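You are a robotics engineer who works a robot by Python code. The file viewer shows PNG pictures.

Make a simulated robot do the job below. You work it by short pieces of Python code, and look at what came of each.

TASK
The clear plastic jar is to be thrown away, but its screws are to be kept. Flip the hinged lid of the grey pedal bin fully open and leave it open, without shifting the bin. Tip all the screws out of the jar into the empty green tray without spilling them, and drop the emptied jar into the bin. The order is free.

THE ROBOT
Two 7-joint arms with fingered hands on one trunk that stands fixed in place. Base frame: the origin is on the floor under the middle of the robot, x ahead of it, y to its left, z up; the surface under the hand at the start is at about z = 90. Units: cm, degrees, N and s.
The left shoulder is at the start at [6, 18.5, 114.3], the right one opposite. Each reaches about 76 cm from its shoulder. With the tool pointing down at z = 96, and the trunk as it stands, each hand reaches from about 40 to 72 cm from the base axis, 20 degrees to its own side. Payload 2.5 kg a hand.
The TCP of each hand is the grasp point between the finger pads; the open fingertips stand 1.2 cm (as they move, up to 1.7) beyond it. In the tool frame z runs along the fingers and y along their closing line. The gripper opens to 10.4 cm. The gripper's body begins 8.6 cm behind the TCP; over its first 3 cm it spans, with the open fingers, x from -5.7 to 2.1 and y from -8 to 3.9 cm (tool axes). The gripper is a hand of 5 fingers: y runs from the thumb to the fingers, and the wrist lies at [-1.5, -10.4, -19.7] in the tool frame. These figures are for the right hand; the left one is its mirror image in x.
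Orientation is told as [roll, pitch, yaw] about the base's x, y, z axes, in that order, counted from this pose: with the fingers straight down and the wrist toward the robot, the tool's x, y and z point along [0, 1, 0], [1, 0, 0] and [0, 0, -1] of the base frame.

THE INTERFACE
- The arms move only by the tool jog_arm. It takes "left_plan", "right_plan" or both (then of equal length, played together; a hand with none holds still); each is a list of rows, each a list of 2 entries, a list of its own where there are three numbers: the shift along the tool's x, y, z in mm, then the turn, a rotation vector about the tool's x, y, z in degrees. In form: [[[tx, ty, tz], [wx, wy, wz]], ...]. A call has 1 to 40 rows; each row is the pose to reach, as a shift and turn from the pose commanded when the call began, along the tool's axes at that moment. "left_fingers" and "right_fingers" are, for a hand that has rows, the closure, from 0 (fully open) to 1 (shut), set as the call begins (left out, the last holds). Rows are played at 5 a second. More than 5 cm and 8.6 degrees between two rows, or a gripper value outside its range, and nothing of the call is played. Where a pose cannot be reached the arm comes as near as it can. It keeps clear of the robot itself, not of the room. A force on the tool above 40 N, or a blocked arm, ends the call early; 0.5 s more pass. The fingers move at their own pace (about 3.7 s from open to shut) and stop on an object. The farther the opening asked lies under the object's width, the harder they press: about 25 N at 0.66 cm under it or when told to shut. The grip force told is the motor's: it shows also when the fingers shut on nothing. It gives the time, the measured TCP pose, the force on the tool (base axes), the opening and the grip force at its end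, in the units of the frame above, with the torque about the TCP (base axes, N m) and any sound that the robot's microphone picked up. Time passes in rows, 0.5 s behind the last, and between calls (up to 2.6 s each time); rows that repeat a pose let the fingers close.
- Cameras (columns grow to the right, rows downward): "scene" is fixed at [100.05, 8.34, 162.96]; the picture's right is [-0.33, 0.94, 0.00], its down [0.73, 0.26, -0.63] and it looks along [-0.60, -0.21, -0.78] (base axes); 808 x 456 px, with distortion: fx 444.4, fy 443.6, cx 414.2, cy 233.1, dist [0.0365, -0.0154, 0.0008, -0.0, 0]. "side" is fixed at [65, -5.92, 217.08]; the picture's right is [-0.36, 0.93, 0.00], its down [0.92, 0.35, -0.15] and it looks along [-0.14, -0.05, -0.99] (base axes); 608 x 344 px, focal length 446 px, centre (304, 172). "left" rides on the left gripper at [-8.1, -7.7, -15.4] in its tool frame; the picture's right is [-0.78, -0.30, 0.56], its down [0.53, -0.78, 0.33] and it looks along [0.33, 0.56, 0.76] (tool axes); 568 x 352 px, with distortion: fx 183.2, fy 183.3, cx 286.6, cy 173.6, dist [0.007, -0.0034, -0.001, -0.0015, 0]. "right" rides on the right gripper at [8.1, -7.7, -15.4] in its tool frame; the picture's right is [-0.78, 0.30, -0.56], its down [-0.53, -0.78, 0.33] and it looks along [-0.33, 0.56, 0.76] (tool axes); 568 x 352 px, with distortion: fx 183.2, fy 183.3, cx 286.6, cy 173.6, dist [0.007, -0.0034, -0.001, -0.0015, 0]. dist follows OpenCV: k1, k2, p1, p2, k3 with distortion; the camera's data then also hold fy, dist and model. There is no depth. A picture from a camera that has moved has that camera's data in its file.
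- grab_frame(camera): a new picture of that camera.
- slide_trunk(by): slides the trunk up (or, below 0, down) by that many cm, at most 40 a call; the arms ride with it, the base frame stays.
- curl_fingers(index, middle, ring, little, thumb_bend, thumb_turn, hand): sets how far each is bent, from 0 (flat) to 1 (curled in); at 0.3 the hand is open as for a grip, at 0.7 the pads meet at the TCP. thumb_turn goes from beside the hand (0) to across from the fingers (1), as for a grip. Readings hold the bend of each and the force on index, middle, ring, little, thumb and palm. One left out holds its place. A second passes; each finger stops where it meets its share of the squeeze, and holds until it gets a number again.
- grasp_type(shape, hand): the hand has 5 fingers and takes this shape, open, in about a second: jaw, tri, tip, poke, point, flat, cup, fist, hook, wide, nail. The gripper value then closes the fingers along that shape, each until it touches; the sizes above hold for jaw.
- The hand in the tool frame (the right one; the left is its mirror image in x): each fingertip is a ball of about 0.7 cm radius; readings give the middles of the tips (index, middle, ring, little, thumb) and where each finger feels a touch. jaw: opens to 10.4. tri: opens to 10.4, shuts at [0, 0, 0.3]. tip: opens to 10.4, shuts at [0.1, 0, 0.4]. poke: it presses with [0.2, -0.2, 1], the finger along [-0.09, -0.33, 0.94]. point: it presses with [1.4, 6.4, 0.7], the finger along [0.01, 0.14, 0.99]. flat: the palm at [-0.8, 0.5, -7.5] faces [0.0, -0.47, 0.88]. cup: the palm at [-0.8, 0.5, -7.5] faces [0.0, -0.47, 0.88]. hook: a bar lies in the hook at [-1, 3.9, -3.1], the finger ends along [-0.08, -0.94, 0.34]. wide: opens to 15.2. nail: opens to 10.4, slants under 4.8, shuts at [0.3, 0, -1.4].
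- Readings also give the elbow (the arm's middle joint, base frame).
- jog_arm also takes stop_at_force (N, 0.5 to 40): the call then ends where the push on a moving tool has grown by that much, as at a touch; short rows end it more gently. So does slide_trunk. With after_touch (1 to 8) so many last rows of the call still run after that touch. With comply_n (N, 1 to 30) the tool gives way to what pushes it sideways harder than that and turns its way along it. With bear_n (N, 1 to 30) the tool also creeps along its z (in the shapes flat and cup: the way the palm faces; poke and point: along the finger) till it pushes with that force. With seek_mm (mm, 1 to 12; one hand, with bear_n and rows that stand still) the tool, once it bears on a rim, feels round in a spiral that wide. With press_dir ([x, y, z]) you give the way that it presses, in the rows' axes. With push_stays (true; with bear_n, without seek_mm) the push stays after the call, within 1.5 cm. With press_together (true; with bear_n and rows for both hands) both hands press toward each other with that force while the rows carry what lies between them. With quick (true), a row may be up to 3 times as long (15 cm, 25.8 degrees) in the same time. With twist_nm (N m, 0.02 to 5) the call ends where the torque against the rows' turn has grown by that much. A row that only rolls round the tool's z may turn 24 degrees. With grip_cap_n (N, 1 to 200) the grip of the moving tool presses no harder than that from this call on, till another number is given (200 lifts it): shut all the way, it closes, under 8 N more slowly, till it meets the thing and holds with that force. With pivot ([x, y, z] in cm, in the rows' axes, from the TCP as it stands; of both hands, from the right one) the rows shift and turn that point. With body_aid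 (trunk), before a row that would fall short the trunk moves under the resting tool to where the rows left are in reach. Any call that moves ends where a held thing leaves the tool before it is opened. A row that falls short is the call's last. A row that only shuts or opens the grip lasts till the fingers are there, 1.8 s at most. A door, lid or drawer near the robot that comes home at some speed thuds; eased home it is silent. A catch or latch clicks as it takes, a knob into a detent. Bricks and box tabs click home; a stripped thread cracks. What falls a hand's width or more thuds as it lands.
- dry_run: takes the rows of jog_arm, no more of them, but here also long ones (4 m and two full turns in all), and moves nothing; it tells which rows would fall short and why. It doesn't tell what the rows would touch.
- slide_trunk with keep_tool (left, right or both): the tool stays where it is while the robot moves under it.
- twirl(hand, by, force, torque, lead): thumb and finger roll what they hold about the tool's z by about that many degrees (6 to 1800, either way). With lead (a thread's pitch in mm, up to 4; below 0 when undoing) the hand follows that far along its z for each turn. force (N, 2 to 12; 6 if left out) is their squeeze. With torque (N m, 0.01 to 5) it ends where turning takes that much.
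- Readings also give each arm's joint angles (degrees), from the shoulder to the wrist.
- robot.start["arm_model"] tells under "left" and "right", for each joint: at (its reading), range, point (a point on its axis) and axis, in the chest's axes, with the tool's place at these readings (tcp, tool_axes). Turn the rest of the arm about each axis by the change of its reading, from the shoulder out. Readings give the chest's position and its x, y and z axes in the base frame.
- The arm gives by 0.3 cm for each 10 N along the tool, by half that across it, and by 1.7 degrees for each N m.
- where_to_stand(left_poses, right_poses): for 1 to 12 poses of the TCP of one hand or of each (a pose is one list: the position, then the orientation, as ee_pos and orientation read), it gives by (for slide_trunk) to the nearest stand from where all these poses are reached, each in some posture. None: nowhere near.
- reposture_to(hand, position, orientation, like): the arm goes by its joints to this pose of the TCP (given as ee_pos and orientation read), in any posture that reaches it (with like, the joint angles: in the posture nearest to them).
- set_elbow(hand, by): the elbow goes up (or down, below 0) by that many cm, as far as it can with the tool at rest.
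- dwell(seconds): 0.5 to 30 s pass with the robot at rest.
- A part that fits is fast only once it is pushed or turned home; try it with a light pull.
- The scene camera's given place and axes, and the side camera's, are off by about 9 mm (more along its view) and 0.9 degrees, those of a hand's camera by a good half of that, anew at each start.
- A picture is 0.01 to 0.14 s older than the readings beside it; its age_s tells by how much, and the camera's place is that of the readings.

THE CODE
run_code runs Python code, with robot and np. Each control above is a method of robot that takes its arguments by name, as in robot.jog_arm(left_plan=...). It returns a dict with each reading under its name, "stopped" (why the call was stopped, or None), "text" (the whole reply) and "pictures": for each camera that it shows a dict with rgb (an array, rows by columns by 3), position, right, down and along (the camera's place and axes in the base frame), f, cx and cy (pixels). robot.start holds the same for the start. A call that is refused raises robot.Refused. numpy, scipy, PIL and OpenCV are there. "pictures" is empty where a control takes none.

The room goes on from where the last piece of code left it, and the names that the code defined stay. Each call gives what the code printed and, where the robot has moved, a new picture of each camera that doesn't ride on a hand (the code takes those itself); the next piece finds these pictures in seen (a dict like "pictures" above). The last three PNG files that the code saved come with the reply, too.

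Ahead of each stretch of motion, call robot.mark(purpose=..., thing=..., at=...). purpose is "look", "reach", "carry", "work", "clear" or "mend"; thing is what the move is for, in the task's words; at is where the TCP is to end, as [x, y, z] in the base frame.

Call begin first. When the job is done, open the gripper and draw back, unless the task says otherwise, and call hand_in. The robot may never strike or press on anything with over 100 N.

Request:
begin()

```text
The code runs in /workdir/runs/start0.
time: 0.0
left_ee_pos: [48.86, 20.99, 120.67]
left_orientation: [0.0, 0.0, -0.1]
left_ft_force: [0.6, -0.2, 0.0]
left_wrist_torque: [0.02, -0.02, 0.02]
left_grip_width: 10.37
left_grip_force: 0.0
left_shape: jaw
left_bend: [0.3, 0.3, 0.3, 0.3, 0.3, 0.97]
left_finger forces: [0.0, 0.1, 0.1, 0.1, 0.1, 0.1]
left_fingertips: [[-0.61, 5.73, 0.29], [1.04, 5.96, 0.45], [2.74, 5.95, -0.02], [4.25, 5.75, -1.97], [-0.05, -5.93, 0.23]]
left_joint angles: [100.0, 37.2, -43.3, 84.7, 63.6, -115.2, 32.6]
left_elbow: [27.52, 33.95, 119.64]
right_ee_pos: [50.31, -17.23, 130.84]
right_orientation: [0.0, 0.0, 0.1]
right_ft_force: [0.0, 0.5, 0.0]
right_wrist_torque: [0.01, -0.02, 0.02]
right_grip_width: 10.36
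right_grip_force: 0.0
right_shape: jaw
right_bend: [0.3, 0.3, 0.3, 0.3, 0.3, 0.97]
right_finger forces: [0.0, 0.0, 0.0, 0.0, 0.0, 0.0]
right_fingertips: [[0.66, 5.82, 0.27], [-0.99, 5.91, 0.43], [-2.77, 5.94, -0.04], [-4.29, 5.75, -1.88], [0.02, -5.95, 0.23]]
right_joint angles: [126.9, 22.8, -64.8, 50.2, -106.8, 109.0, -155.4]
right_elbow: [25.97, -27.36, 130.1]
trunk travel left (down, up): [-53.8, 40.2]
chest position: [0.05, -0.01, 114.23]
chest axes: [[1.0, 0.0004, 0.0], [-0.0004, 1.0, 0.0], [0.0, 0.0, 1.0]]
at 0 s; pictures: scene, side
```

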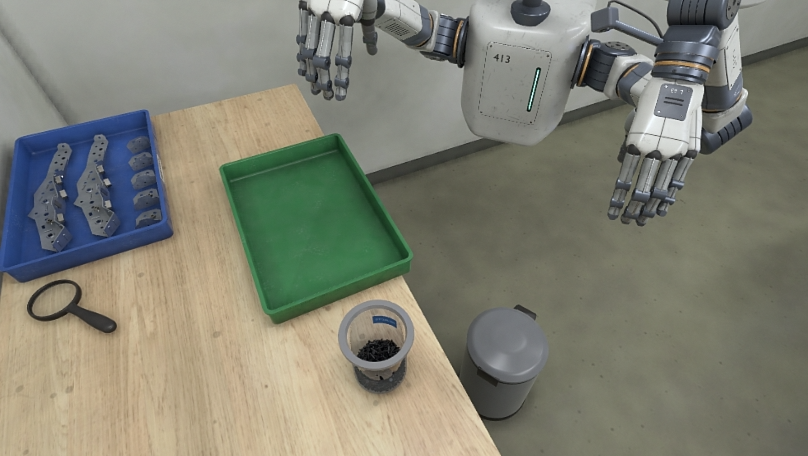

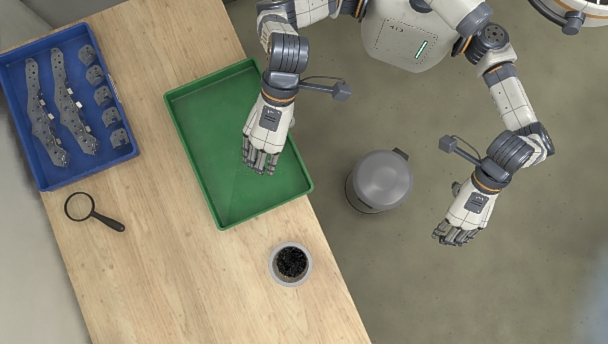

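```python
import numpy as np, cv2, json
from PIL import Image
print(robot.start.keys())
print(robot.start['arm_model'])
P={}
for c in ['scene','side','left','right']:
    r=robot.grab_frame(camera=c)
    P[c]=r['pictures'][c]
    print(c,{k:v for k,v in P[c].items() if k!='rgb'})
def save(img,name,box=None,s=2):
    im=Image.fromarray(np.asarray(img).astype(np.uint8))
    if box: im=im.crop(box)
    im=im.resize((int(im.width*s),int(im.height*s)),Image.BICUBIC); im.save(name)
save(P['left']['rgb'],'l.png');save(P['right']['rgb'],'r.png')
save(P['scene']['rgb'],'s.png',(320,270,580,440),5)
```

```text
dict_keys(['stopped', 'text', 'time', 'left_ee_pos', 'left_orientation', 'left_ft_force', 'left_wrist_torque', 'left_grip_width', 'left_grip_force', 'left_shape', 'left_bend', 'left_finger forces', 'left_fingertips', 'left_joint angles', 'left_elbow', 'right_ee_pos', 'right_orientation', 'right_ft_force', 'right_wrist_torque', 'right_grip_width', 'right_grip_force', 'right_shape', 'right_bend', 'right_finger forces', 'right_fingertips', 'right_joint angles', 'right_elbow', 'trunk travel left (down, up)', 'chest position', 'chest axes', 'pictures', 'arm_model'])
{'left': {'at': [100.04, 37.22, -43.34, 84.72, 63.64, -115.17, 32.64], 'range': [[-66.0, 170.0], [-23.0, 147.0], [-147.0, 147.0], [2.0, 144.0], [-164.0, 164.0], [-115.0, 115.0], [-172.0, 172.0]], 'point': [[6.0, 12.62, 0.0], [6.0, 18.5, 0.0], [12.35, 23.4, 1.13], [27.73, 33.74, 5.33], [32.18, 30.98, 12.1], [38.42, 22.34, 26.21], [41.73, 22.35, 21.81]], 'axis': [[0.0, -1.0, 0.0], [-0.1744, 0.0, 0.9847], [-0.7841, -0.6049, -0.1389], [0.5529, -0.5792, -0.599], [-0.3529, 0.4885, -0.798], [-0.4307, -0.842, -0.3248], [-0.6017, -0.0004, 0.7988]], 'slides': [False, False, False, False, False, False, False], 'tcp': [48.86, 20.85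, 6.48], 'tool_axes': [[-0.0001, 1.0, 0.0004], [1.0, 0.0001, -0.0002], [-0.0002, 0.0004, -1.0]]}, 'right': {'at': [126.89, 22.77, -64.81, 50.22, -106.76, 108.99, -155.42], 'range': [[-66.0, 170.0], [-23.0, 147.0], [-147.0, 147.0], [2.0, 144.0], [-164.0, 164.0], [-115.0, 115.0], [-172.0, 172.0]], 'point': [[6.0, -12.62, 0.0], [6.0, -18.5, 0.0], [11.97, -21.64, 4.48], [25.96, -27.28, 16.05], [31.14, -25.67, 22.66], [39.82, -18.71, 36.4], [43.13, -18.71, 32.01]], 'axis': [[0.0, -1.0, 0.0], [0.6003, 0.0, -0.7997], [0.7374, -0.3871, 0.5535], [-0.675, -0.3925, 0.6248], [0.4907, 0.3936, 0.7774], [-0.333, 0.9092, -0.2501], [0.6017, 0.0006, -0.7987]], 'slides': [False, False, False, False, False, False, False], 'tcp': [50.26, -17.2, 16.68], 'tool_axes': [[-0.0008, 1.0, 0.0002], [1.0, 0.0008, -0.0002], [-0.0002, 0.0002, -1.0]]}}
scene {'position': array([100.05,   8.34, 162.96]), 'right': array([-0.3325,  0.9431,  0.    ]), 'down': array([ 0.7312,  0.2578, -0.6315]), 'along': array([-0.5956, -0.21  , -0.7754]), 'f': 444.4, 'cx': 414.2, 'cy': 233.1, 'fy': 443.6, 'dist': array([ 0.0365, -0.0154,  0.0008, -0.    ,  0.    ]), 'model': 'radial', 'age_s': 0.028}
side {'position': array([ 65.  ,  -5.92, 217.08]), 'right': array([-0.3589,  0.9334,  0.    ]), 'down': array([ 0.9232,  0.355 , -0.1472]), 'along': array([-0.1374, -0.0528, -0.9891]), 'f': 445.8, 'cx': 304.0, 'cy': 172.0, 'age_s': 0.042}
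left {'position': array([ 41.22,  12.76, 136.07]), 'right': array([-0.2967, -0.7753, -0.5575]), 'down': array([-0.7767,  0.5356, -0.3315]), 'along': array([ 0.5556,  0.3347, -0.7611]), 'f': 183.2, 'cx': 286.6, 'cy': 173.6, 'fy': 183.3, 'dist': array([ 0.007 , -0.0034, -0.001 , -0.0015,  0.    ]), 'model': 'radial', 'age_s': 0.046}
right {'position': array([ 42.61,  -8.93, 146.34]), 'right': array([ 0.2972, -0.776 ,  0.5563]), 'down': array([-0.7761, -0.5357, -0.3326]), 'along': array([ 0.556 , -0.333 , -0.7615]), 'f': 183.2, 'cx': 286.6, 'cy': 173.6, 'fy': 183.3, 'dist': array([ 0.007 , -0.0034, -0.001 , -0.0015,  0.    ]), 'model': 'radial', 'age_s': 0.046}
at 0 s; pictures: l.png, r.png, s.png
```

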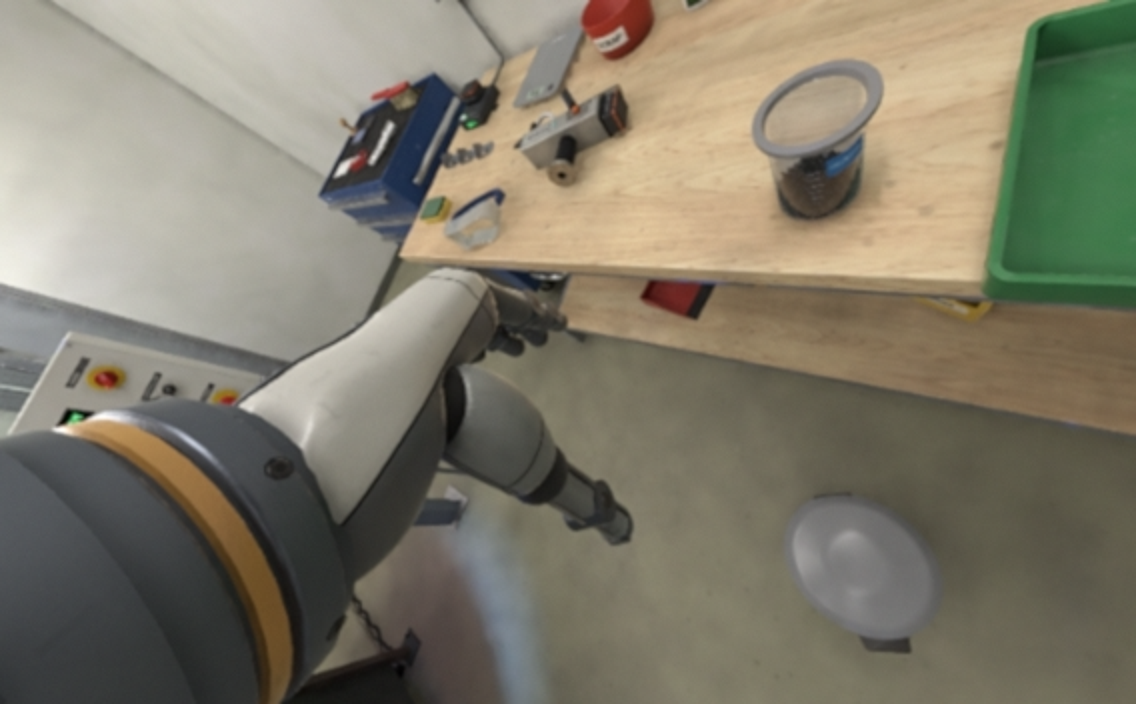

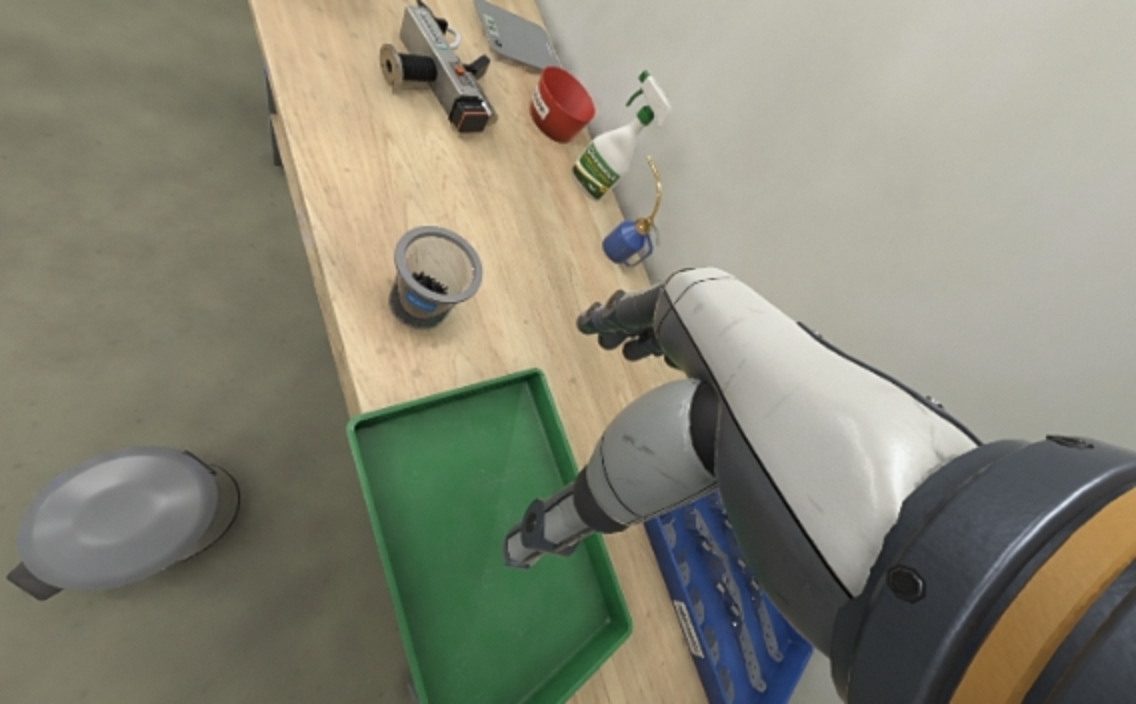

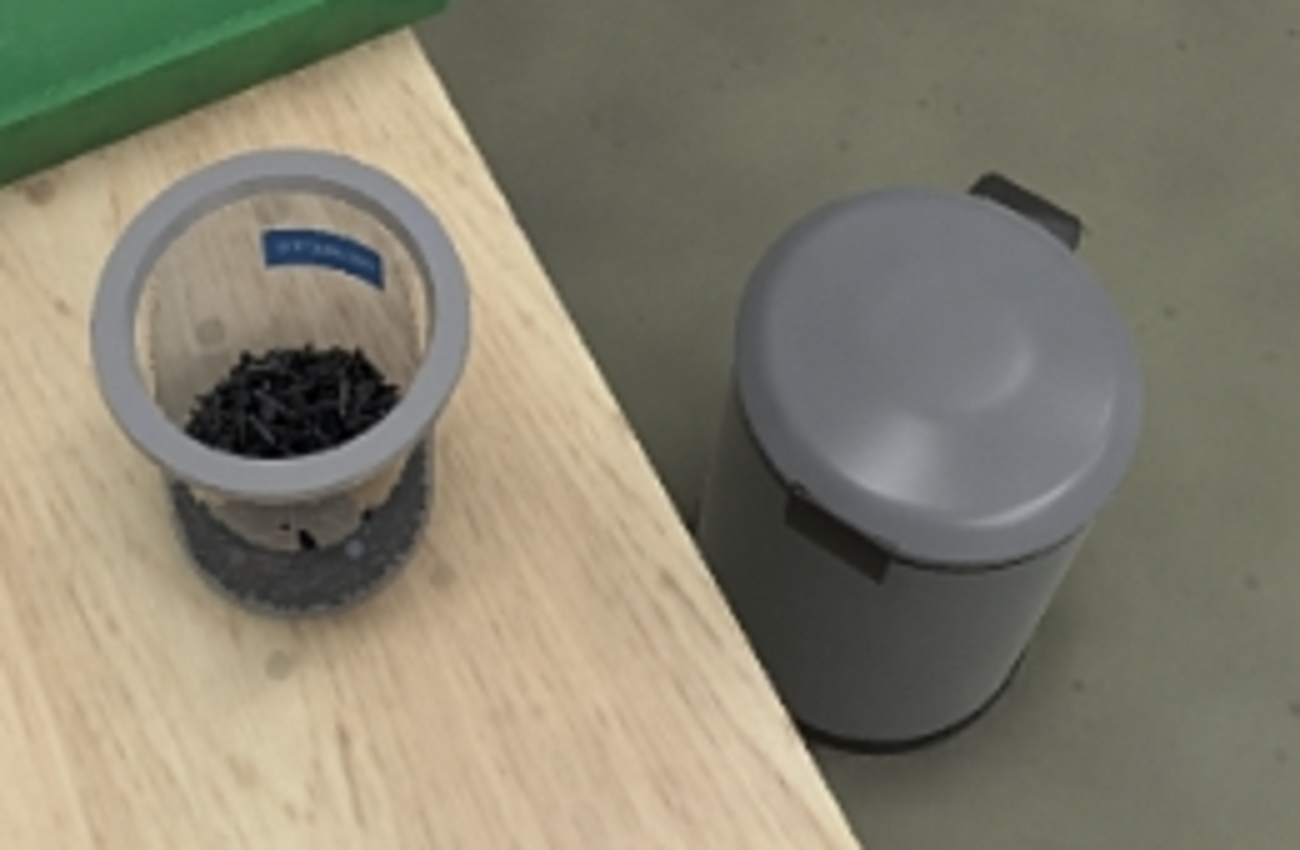

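```python
def ray(p,u,v):
    fx=p['f'];fy=p.get('fy',fx)
    K=np.array([[fx,0,p['cx']],[0,fy,p['cy']],[0,0,1.]])
    d=np.array(p.get('dist',np.zeros(5)),float)
    x,y=cv2.undistortPoints(np.array([[[u,v]]],float),K,d)[0,0]
    r=np.array(p['right'])*x+np.array(p['down'])*y+np.array(p['along'])
    return np.array(p['position'],float),r/np.linalg.norm(r)
def proj(p,X):
    X=np.atleast_2d(np.array(X,float))-p['position']
    c=np.stack([X@p['right'],X@p['down'],X@p['along']],1)
    fx=p['f'];fy=p.get('fy',fx)
    K=np.array([[fx,0,p['cx']],[0,fy,p['cy']],[0,0,1.]])
    d=np.array(p.get('dist',np.zeros(5)),float)
    return cv2.projectPoints(c,np.zeros(3),np.zeros(3),K,d)[0][:,0]
def onz(p,u,v,z):
    o,r=ray(p,u,v);return o+r*(z-o[2])/r[2]
def tri(obs):
    A=np.zeros((3,3));b=np.zeros(3);R=[ray(*o) for o in obs]
    for o,r in R:
        M=np.eye(3)-np.outer(r,r);A+=M;b+=M@o
    X=np.linalg.solve(A,b)
    return X.round(2),[round(float(np.linalg.norm(np.cross(X-o,r))),2) for o,r in R]
from PIL import ImageDraw
def zoom(p,box,s,name=None,pts=None,step=10,gain=1):
    im=Image.fromarray(np.clip(np.asarray(p['rgb']).astype(float)*gain,0,255).astype(np.uint8)).crop(box)
    im=im.resize((im.width*s,im.height*s),Image.BICUBIC);d=ImageDraw.Draw(im)
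    for u in range((box[0]//step+1)*step,box[2],step):
        x=(u-box[0]+.5)*s;d.line([x,0,x,6],fill='yellow');d.text((x+2,6),str(u),fill='yellow')
    for v in range((box[1]//step+1)*step,box[3],step):
        y=(v-box[1]+.5)*s;d.line([0,y,6,y],fill='yellow');d.text((8,y-4),str(v),fill='yellow')
    if pts is not None:
        for u,v in proj(p,pts):
            x=(u-box[0]+.5)*s;y=(v-box[1]+.5)*s;d.ellipse([x-1.5,y-1.5,x+1.5,y+1.5],fill='red')
    if name: im.save(name)
    return im
zoom(P['side'],(335,135,425,225),10,'a.png')
zoom(P['left'],(380,235,480,335),9,'b.png')
zoom(P['right'],(0,210,130,310),9,'c.png')
```

```text
at 0 s; pictures: a.png, b.png, c.png
```

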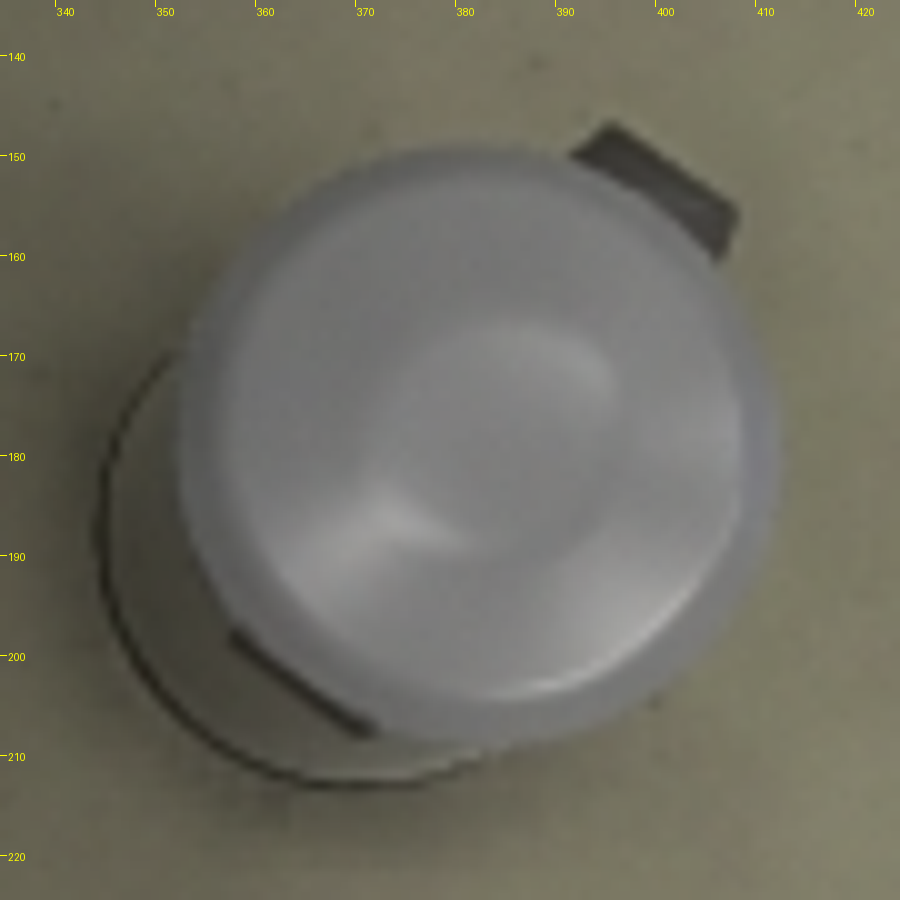

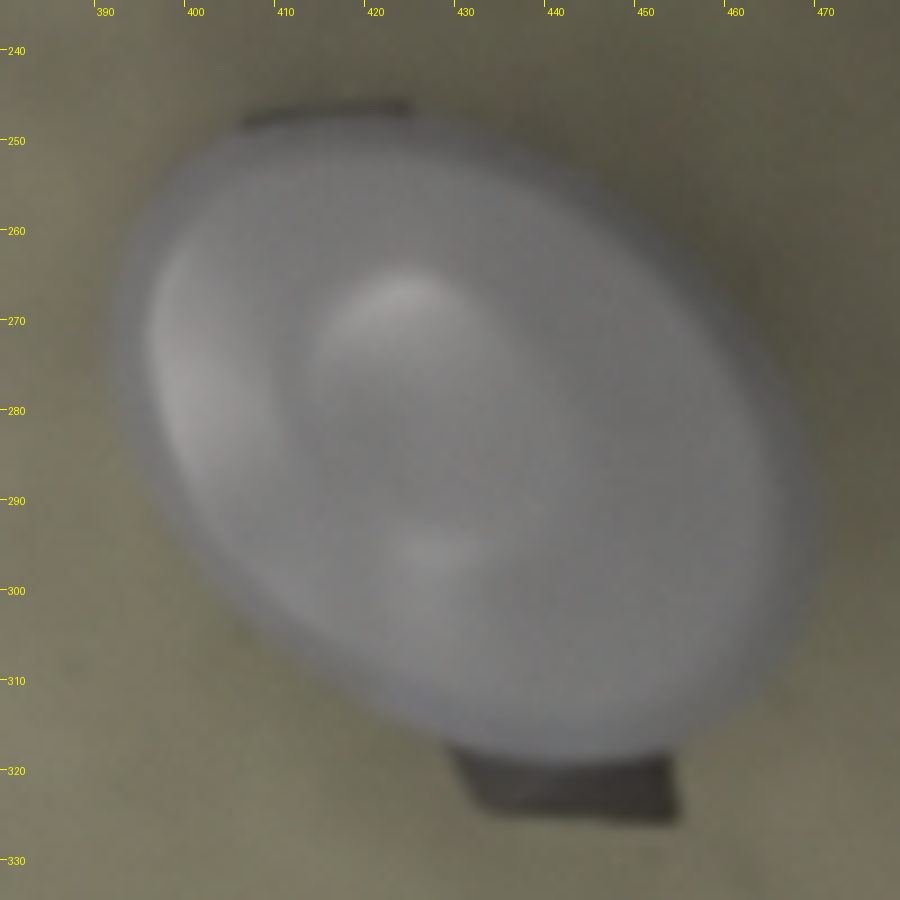

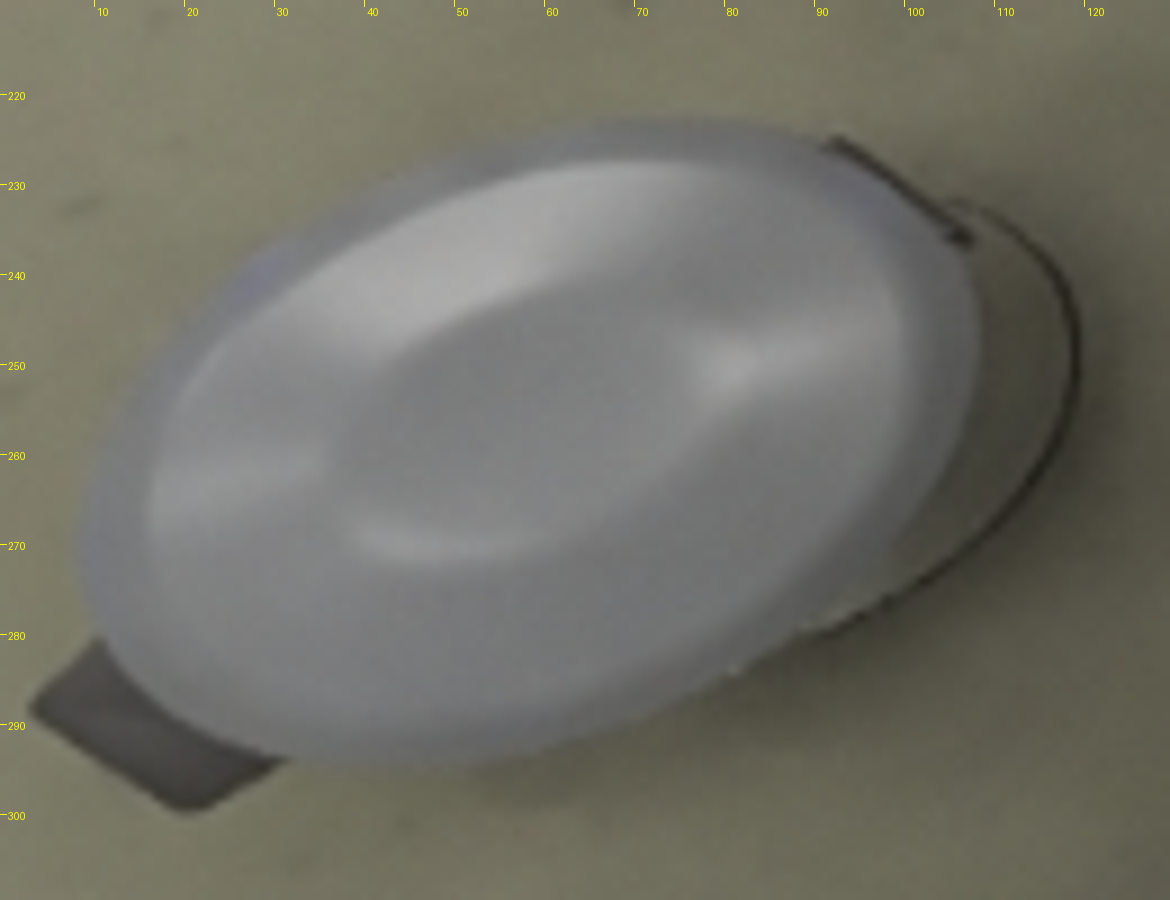

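```python
zoom(P['scene'],(450,295,560,425),8,'a.png',gain=1.5)
a=zoom(P['scene'],(330,290,425,400),7);b=zoom(P['side'],(255,230,325,300),9)
def hcat(ims,name):
    W=sum(i.width for i in ims);H=max(i.height for i in ims);o=Image.new('RGB',(W,H));x=0
    for i in ims:o.paste(i,(x,0));x+=i.width
    o.save(name)
hcat([a,b],'b.png')
a=zoom(P['left'],(365,20,455,120),8);b=zoom(P['right'],(185,105,250,175),11)
hcat([a,b],'c.png')
```

```text
at 0 s; pictures: a.png, b.png, c.png
```

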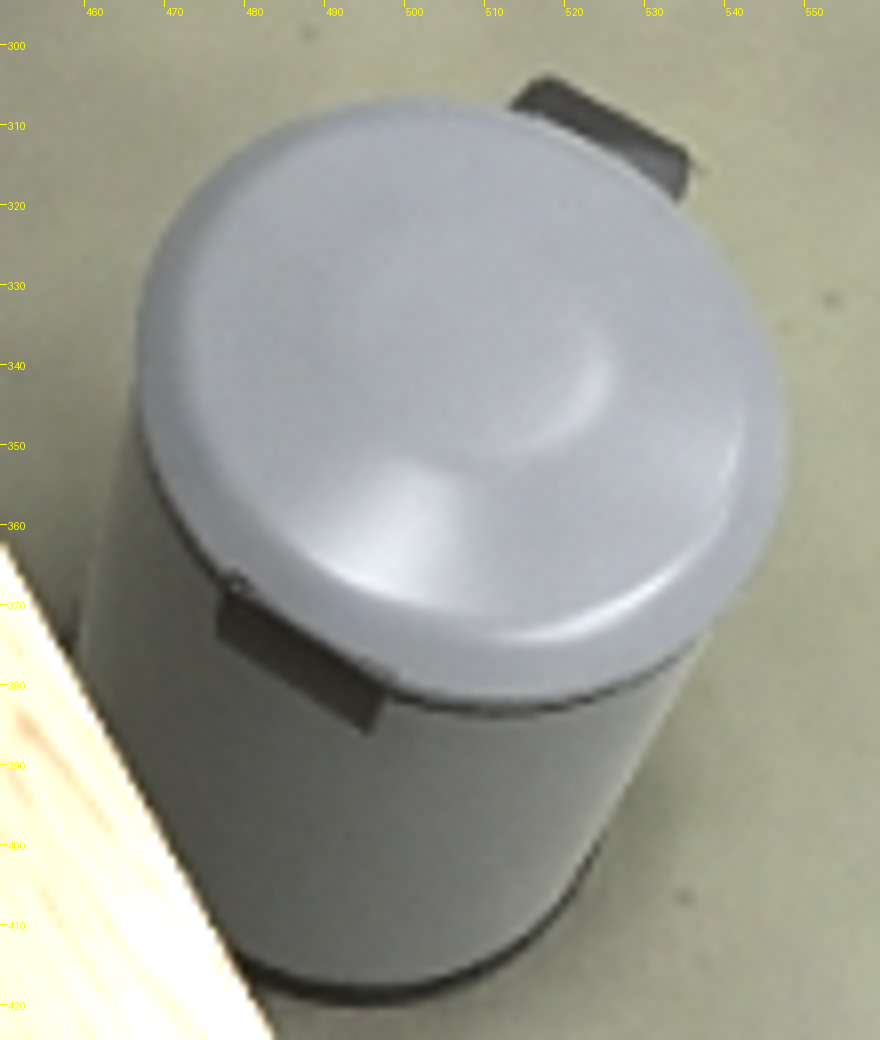

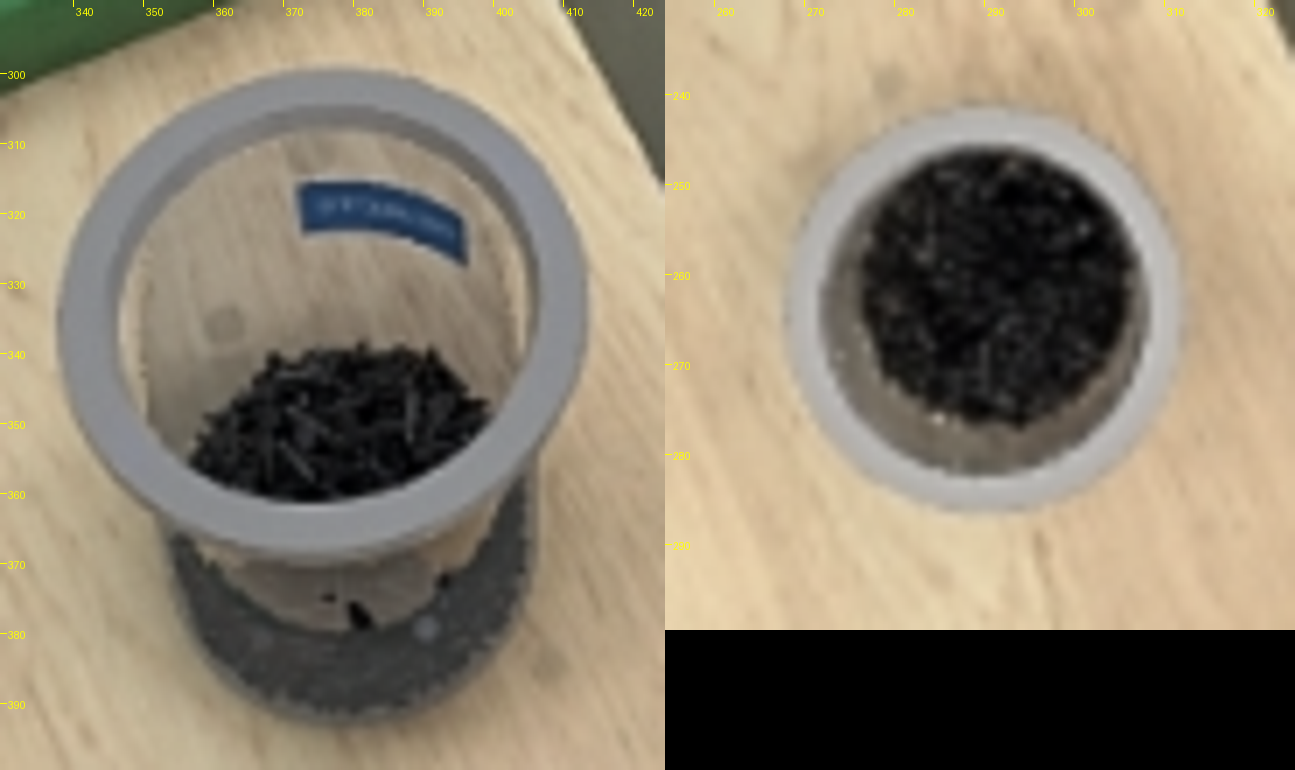

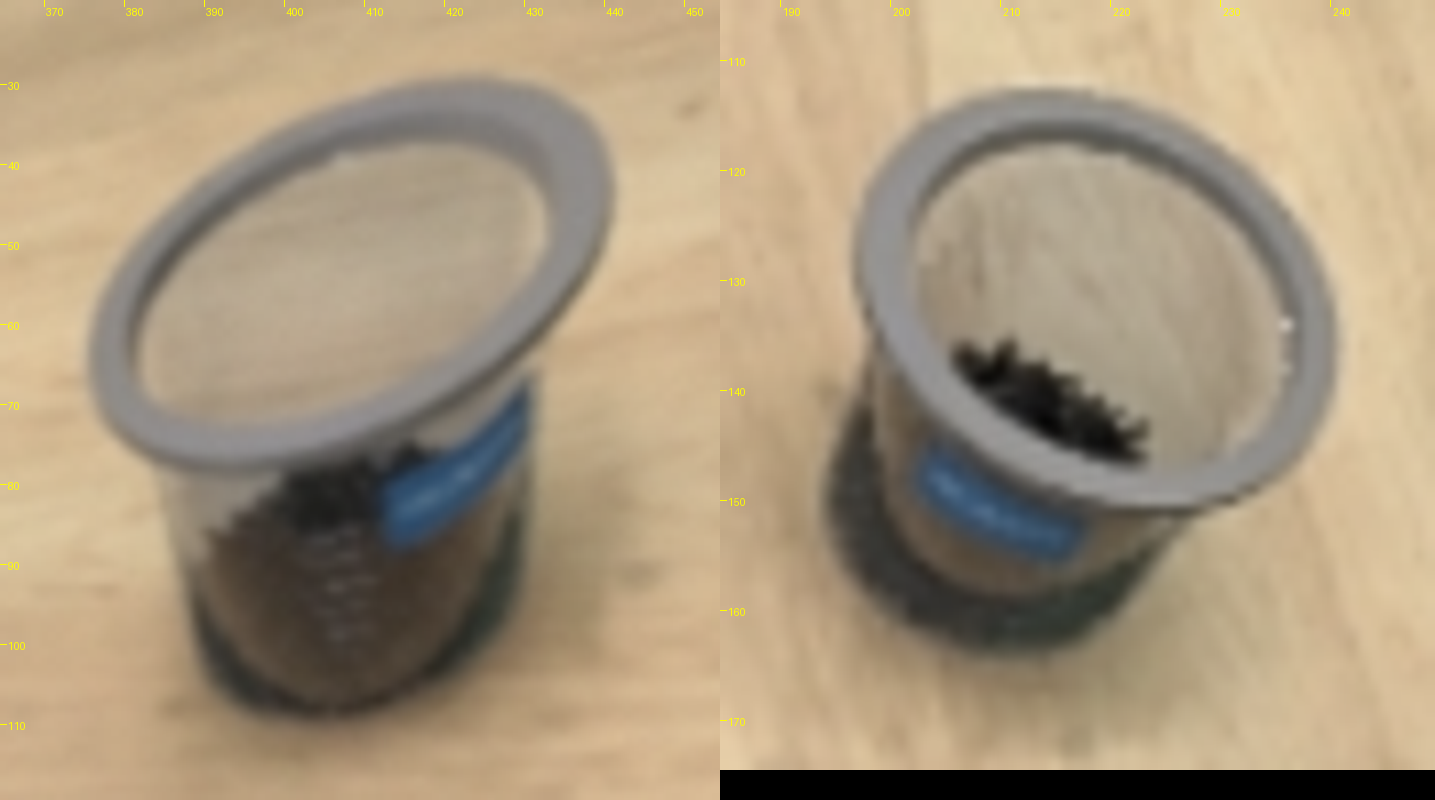

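```python
from scipy.spatial.transform import Rotation as Rot
R0=np.array([[0,1,0],[1,0,0],[0,0,-1.]]).T
def Rof(o): return Rot.from_euler('xyz',o,degrees=True).as_matrix()@R0
def Oof(R): return Rot.from_matrix(R@R0.T).as_euler('xyz',degrees=True)
st=robot.start
tips={h:np.array(st[h+'_ee_pos'])+np.array(st[h+'_fingertips'])@Rof(st[h+'_orientation']).T for h in['left','right']}
allt=np.vstack([tips['left'],tips['right']])
hcat([zoom(P['scene'],(285,20,395,110),7,pts=allt),zoom(P['scene'],(595,130,705,235),7,pts=allt)],'a.png')
def grid(ims,n,name):
    w=max(i.width for i in ims);h=max(i.height for i in ims)
    o=Image.new('RGB',(w*n,h*((len(ims)+n-1)//n)))
    for k,i in enumerate(ims):o.paste(i,((k%n)*w,(k//n)*h))
    o.save(name)
def zc(p,u,v,r=18,s=9,**k): return zoom(p,(u-r,v-r,u+r,v+r),s,**k)
grid([zc(P['scene'],222,167),zc(P['scene'],338,135),zc(P['scene'],411,256),zc(P['scene'],272,315),
zc(P['side'],166,95),zc(P['side'],254,58),zc(P['side'],313,188),zc(P['side'],219,229),
zc(P['right'],175,212),zc(P['right'],270,186),zc(P['right'],315,314),zc(P['left'],494,140),zc(P['left'],517,14)],4,'b.png')
hcat([zoom(P['side'],(230,100,310,190),8,pts=allt),zoom(P['side'],(420,165,510,255),8,pts=allt)],'c.png')
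```

```text
at 0 s; pictures: a.png, b.png, c.png
```

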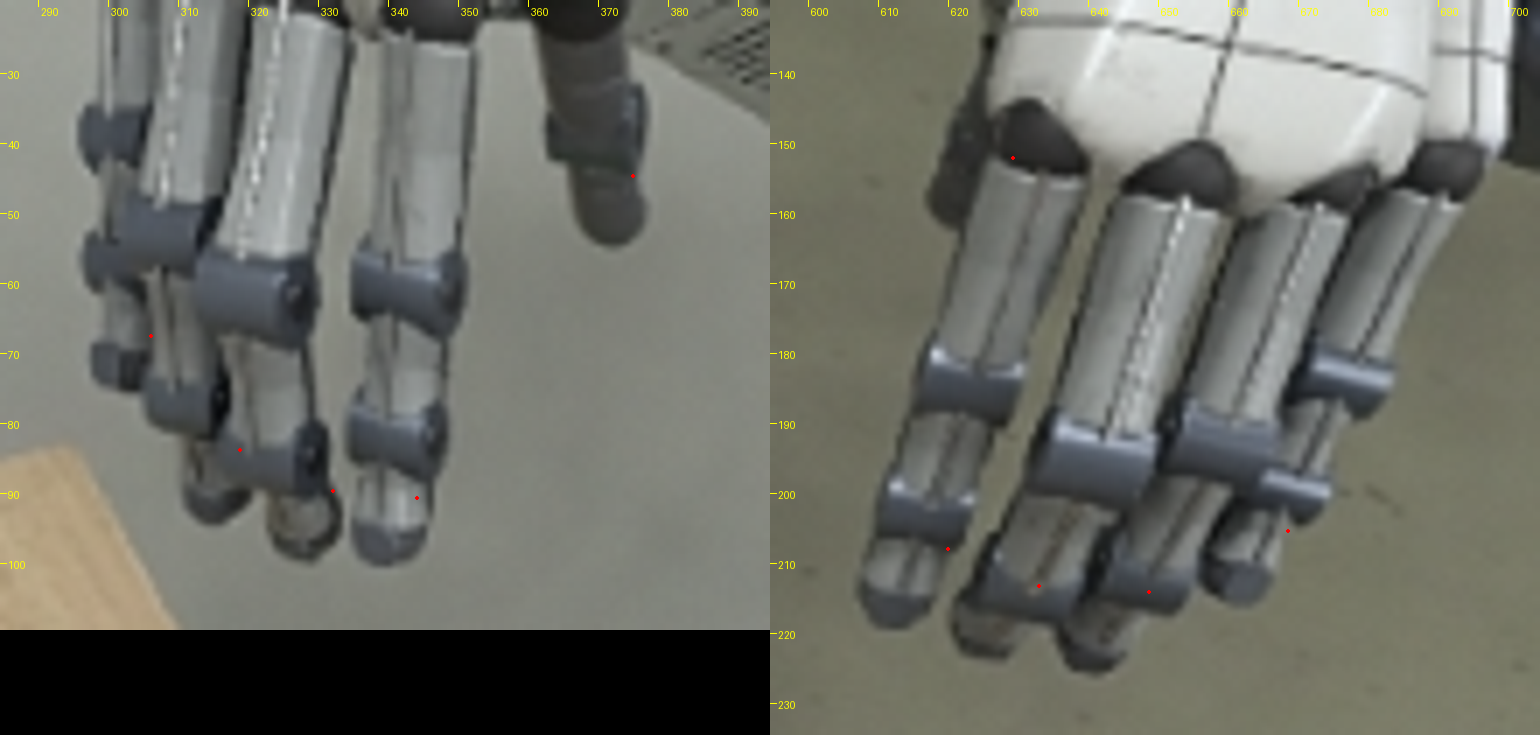

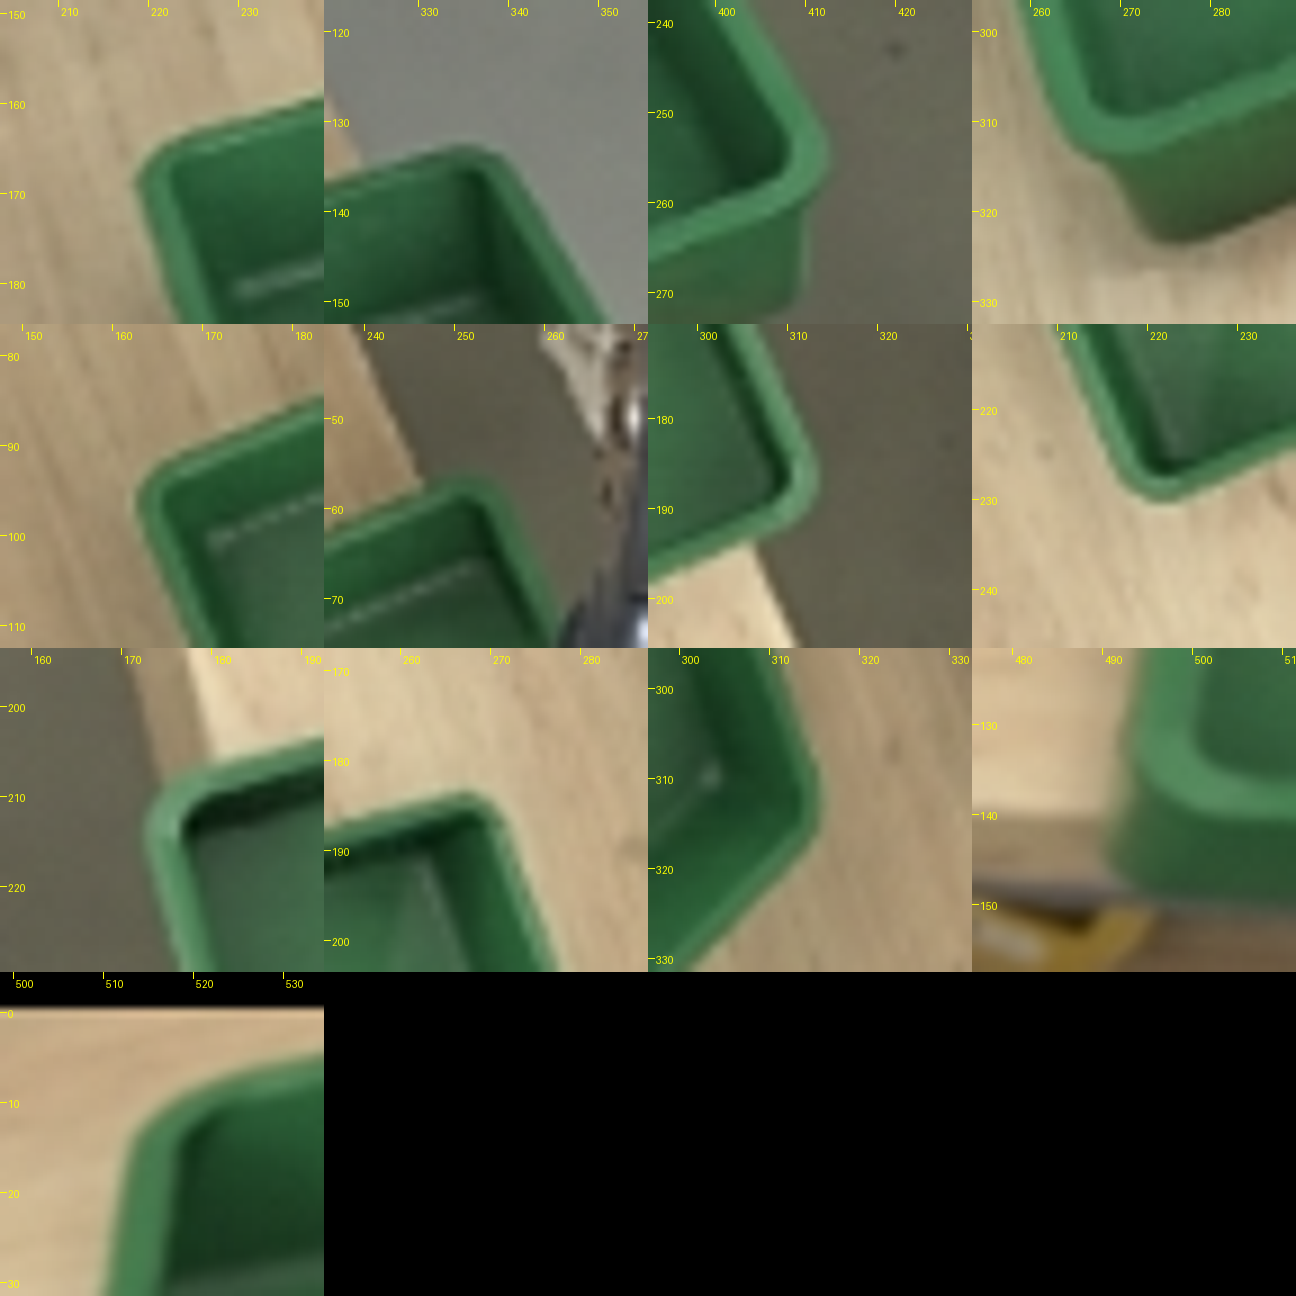

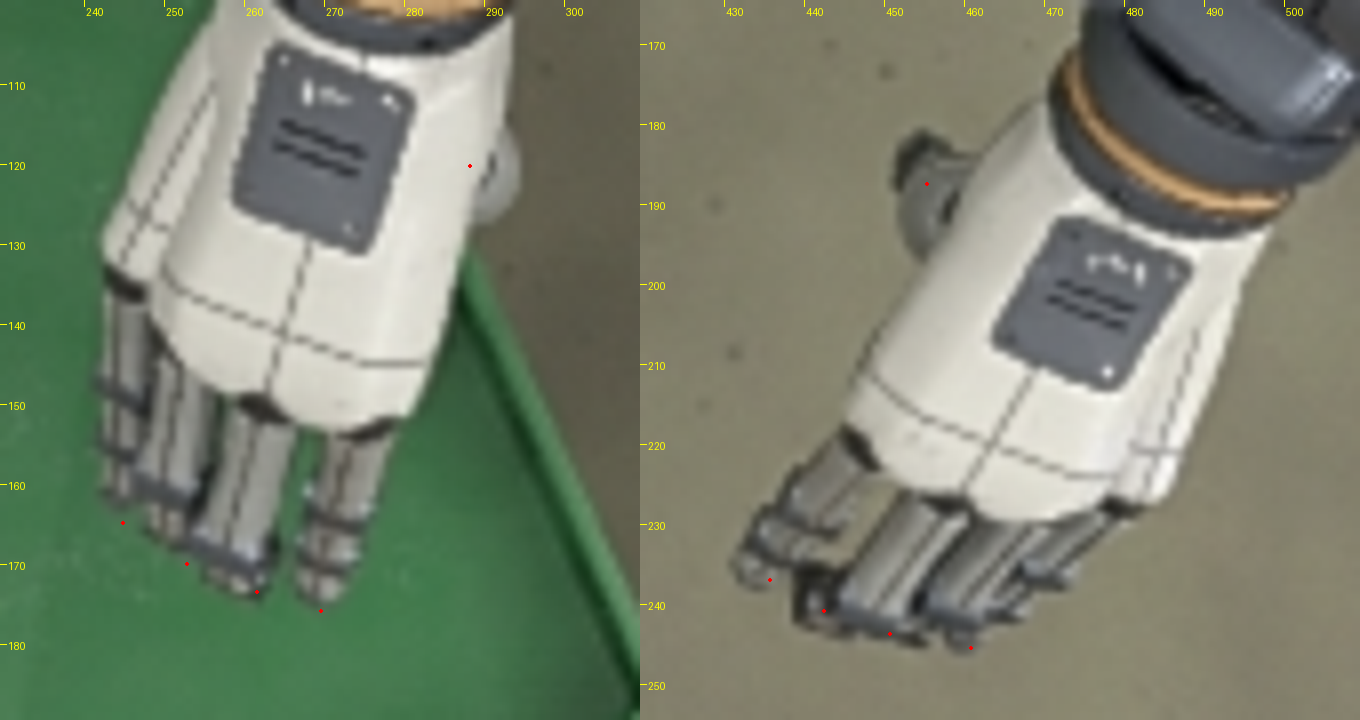

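```python
from scipy.optimize import least_squares
cams=['scene','side','left','right']
def adj(p,d,Rt=None):
    # d: 3 shift (cm), 3 rotvec(deg) in camera axes
    q=dict(p);A=np.stack([p['right'],p['down'],p['along']],1)
    U,_,Vt=np.linalg.svd(A);A=U@Vt
    q['position']=np.array(p['position'])+A@d[:3]
    B=A@Rot.from_rotvec(np.radians(d[3:])).as_matrix()
    q['right'],q['down'],q['along']=B[:,0],B[:,1],B[:,2];return q
known=[('scene',tips['right'][0],(340,95.3)),('scene',tips['right'][1],(327.7,94.5)),('scene',tips['right'][2],(315,89.3)),('scene',tips['right'][4],(372,49.6)),
('scene',tips['left'][0],(612,214)),('scene',tips['left'][1],(625.5,218.5)),('scene',tips['left'][2],(640.7,220.5)),('scene',tips['left'][3],(661.3,211)),('scene',tips['left'][4],(621.5,157.5)),
('side',tips['right'][0],(269.3,172.5)),('side',tips['left'][0],(433.5,235.3))]
pts={'A':dict(scene=(222.8,166.3),side=(166,95),right=(313.5,313)),
'B':dict(scene=(336.5,135),side=(252.8,58.7)),
'C':dict(scene=(408,256),side=(310,187.8),right=(177.3,212),left=(501.5,134)),
'D':dict(scene=(269,309.3),side=(221,227.3),right=(268.8,185.8),left=(519.5,13)),
'T1':dict(scene=(517,303.8),side=(395.5,146.3),left=(455.3,326.3),right=(20.5,300.3)),
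'T2':dict(scene=(536,313.5),side=(408.6,155.3),left=(432.8,325),right=(2.3,288.3)),
'H1':dict(scene=(477.3,368),side=(357,198.3),left=(425,245.5),right=(108,236)),
'H2':dict(scene=(497.5,381),side=(370.7,208.5),left=(406.5,247.5),right=(92.5,224.3))}
circ={'lid':dict(scene=[(466.5,338),(470,324),(480,313),(500,306.7),(512,308),(535,321),(544,334),(548.3,351),(545,364),(530,378),(512,382),(472,359)],
side=[(352.3,180),(356,164),(366,153),(382,148.6),(410,167),(412.7,180),(408,196),(396,206),(382,209),(355,192)],
left=[(391.5,274),(395,257),(403,250),(432,248.5),(450,257),(465,275),(471,295),(467,310),(457,317.5),(443,319.5),(425,315.5),(408,306),(397,292)],
right=[(8,270),(13,254),(27,238),(50,226),(74,222.3),(88,224.5),(108.5,247),(105,261),(95,274),(80,284.5),(62,292),(42,294.8),(20,290)]),
'base':dict(scene=[(482,417),(495,420.3),(508,417.5),(518,410.5),(523.5,402)],side=[(343.8,188),(346,177),(346.5,200),(355,209.5),(368,213.6),(379,212.2)],right=[(119.7,249),(117,238.5),(116.5,261),(108,272),(96,279)]),
'jar':dict(scene=[(337.6,336.6),(376.6,299.1),(413.6,333),(376.6,368.5),(348.8,309.5),(403.8,309.5)],side=[(267.8,263.9),(312.4,263.9),(290,241.2),(290,286.7)],
right=[(197,127.7),(213.6,112.5),(240.7,135.4),(224.5,150.7),(230.9,119),(206.3,143.1)],left=[(375.5,64.5),(423.3,29),(441.3,43.3),(393.3,77.6),(395.8,39.5),(424.5,65.1)]),
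'jarb':dict(scene=[(378.5,393.3),(365,389.5),(393,389.5),(357.5,382),(402,381)],right=[(210.5,164.3),(200,161),(194.5,153),(220,161.5)],left=[(405,109.3),(393,106),(420,104.5),(428,95)])}
pn=list(pts);cn=list(circ)
x0=np.concatenate([np.zeros(24)]+[tri([(P[c],*uv) for c,uv in pts[n].items()])[0] for n in pn]+[[33,15,35,12],[33,15,0,12],[74,-7,104,6],[74,-7,90,4.5]])
def res(x):
    Q={c:adj(P[c],x[6*i:6*i+6]) for i,c in enumerate(cams)};r=[]
    for i,c in enumerate(cams):
        k=1 if i<2 else .55
        r+=list(x[6*i:6*i+6]/(k*np.array([.5,.5,.8,.55,.55,.55])))
    for c,X,uv in known: r+=list((proj(Q[c],X)[0]-uv)/1.2)
    for j,n in enumerate(pn):
        for c,uv in pts[n].items(): r+=list((proj(Q[c],x[24+3*j:27+3*j])[0]-uv)/.8)
    o0=24+3*len(pn)
    for j,n in enumerate(cn):
        cx,cy,cz,rr=x[o0+4*j:o0+4*j+4]
        for c,L in circ[n].items():
            for uv in L:
                X=onz(Q[c],*uv,cz);dist=(X-Q[c]['position'])@Q[c]['along']
                r.append((np.hypot(X[0]-cx,X[1]-cy)-rr)/dist*Q[c]['f']/.8)
        if n=='base': r.append((cz-0.3)/.5)
    return np.array(r)
s=least_squares(res,x0,loss='soft_l1');x=s.x
np.set_printoptions(precision=2,suppress=True,linewidth=150)
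print(s.cost,len(s.fun));print(x[:24].reshape(4,6))
sd=np.sqrt(np.diag(np.linalg.inv(s.jac.T@s.jac)))
for j,n in enumerate(pn):print(n,x[24+3*j:27+3*j],sd[24+3*j:27+3*j])
o0=24+3*len(pn)
for j,n in enumerate(cn):print(n,x[o0+4*j:o0+4*j+4],sd[o0+4*j:o0+4*j+4])
CAL={c:x[6*i:6*i+6].copy() for i,c in enumerate(cams)}
Q={c:adj(P[c],CAL[c]) for c in cams}
for c,uv in [('scene',(499,455)),('scene',(405,277)),('scene',(296,84)),('side',(370,343)),('side',(222,0)),('left',(200,128))]: print(c,onz(Q[c],*uv,90))
```

```text
22.186983673185864 204
[[ 0.35 -0.23 -0.34  0.32  0.35 -0.31]
 [-0.1   0.02 -0.35 -0.41  0.11 -0.47]
 [-0.12  0.27 -0.73  0.12  0.02 -0.23]
 [ 0.31  0.13  0.33 -0.44  0.08  0.17]]
A [ 42.73 -56.6   94.86] [0.39 0.43 0.51]
B [ 23.47 -37.83  94.57] [0.51 0.36 0.57]
C [52.32 -8.8  94.89] [0.24 0.15 0.33]
D [ 71.34 -27.5   94.78] [0.23 0.22 0.37]
T1 [16.81 16.66 34.82] [0.53 0.34 1.05]
T2 [18.63 23.03 35.21] [0.52 0.36 1.03]
H1 [42.91  9.31 34.98] [0.42 0.3  0.94]
H2 [44.78 16.08 35.4 ] [0.41 0.3  0.91]
lid [31.7  16.19 35.19 12.56] [0.42 0.28 0.72 0.09]
base [31.56 16.08  0.38 12.82] [0.53 0.38 0.5  0.2 ]
jar [ 72.91  -6.35 103.35   5.57] [0.16 0.12 0.25 0.05]
jarb [73.03 -6.31 90.9   4.42] [0.2  0.14 0.52 0.16]
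scene [79.34 15.6  90.  ]
scene [54.01 -8.82 90.  ]
scene [  1.11 -62.22  90.  ]
side [85.58 21.92 90.  ]
side [  8.02 -54.91  90.  ]
left [140.07  76.3   90.  ]
at 0 s; pictures: none, as the robot has not moved
```

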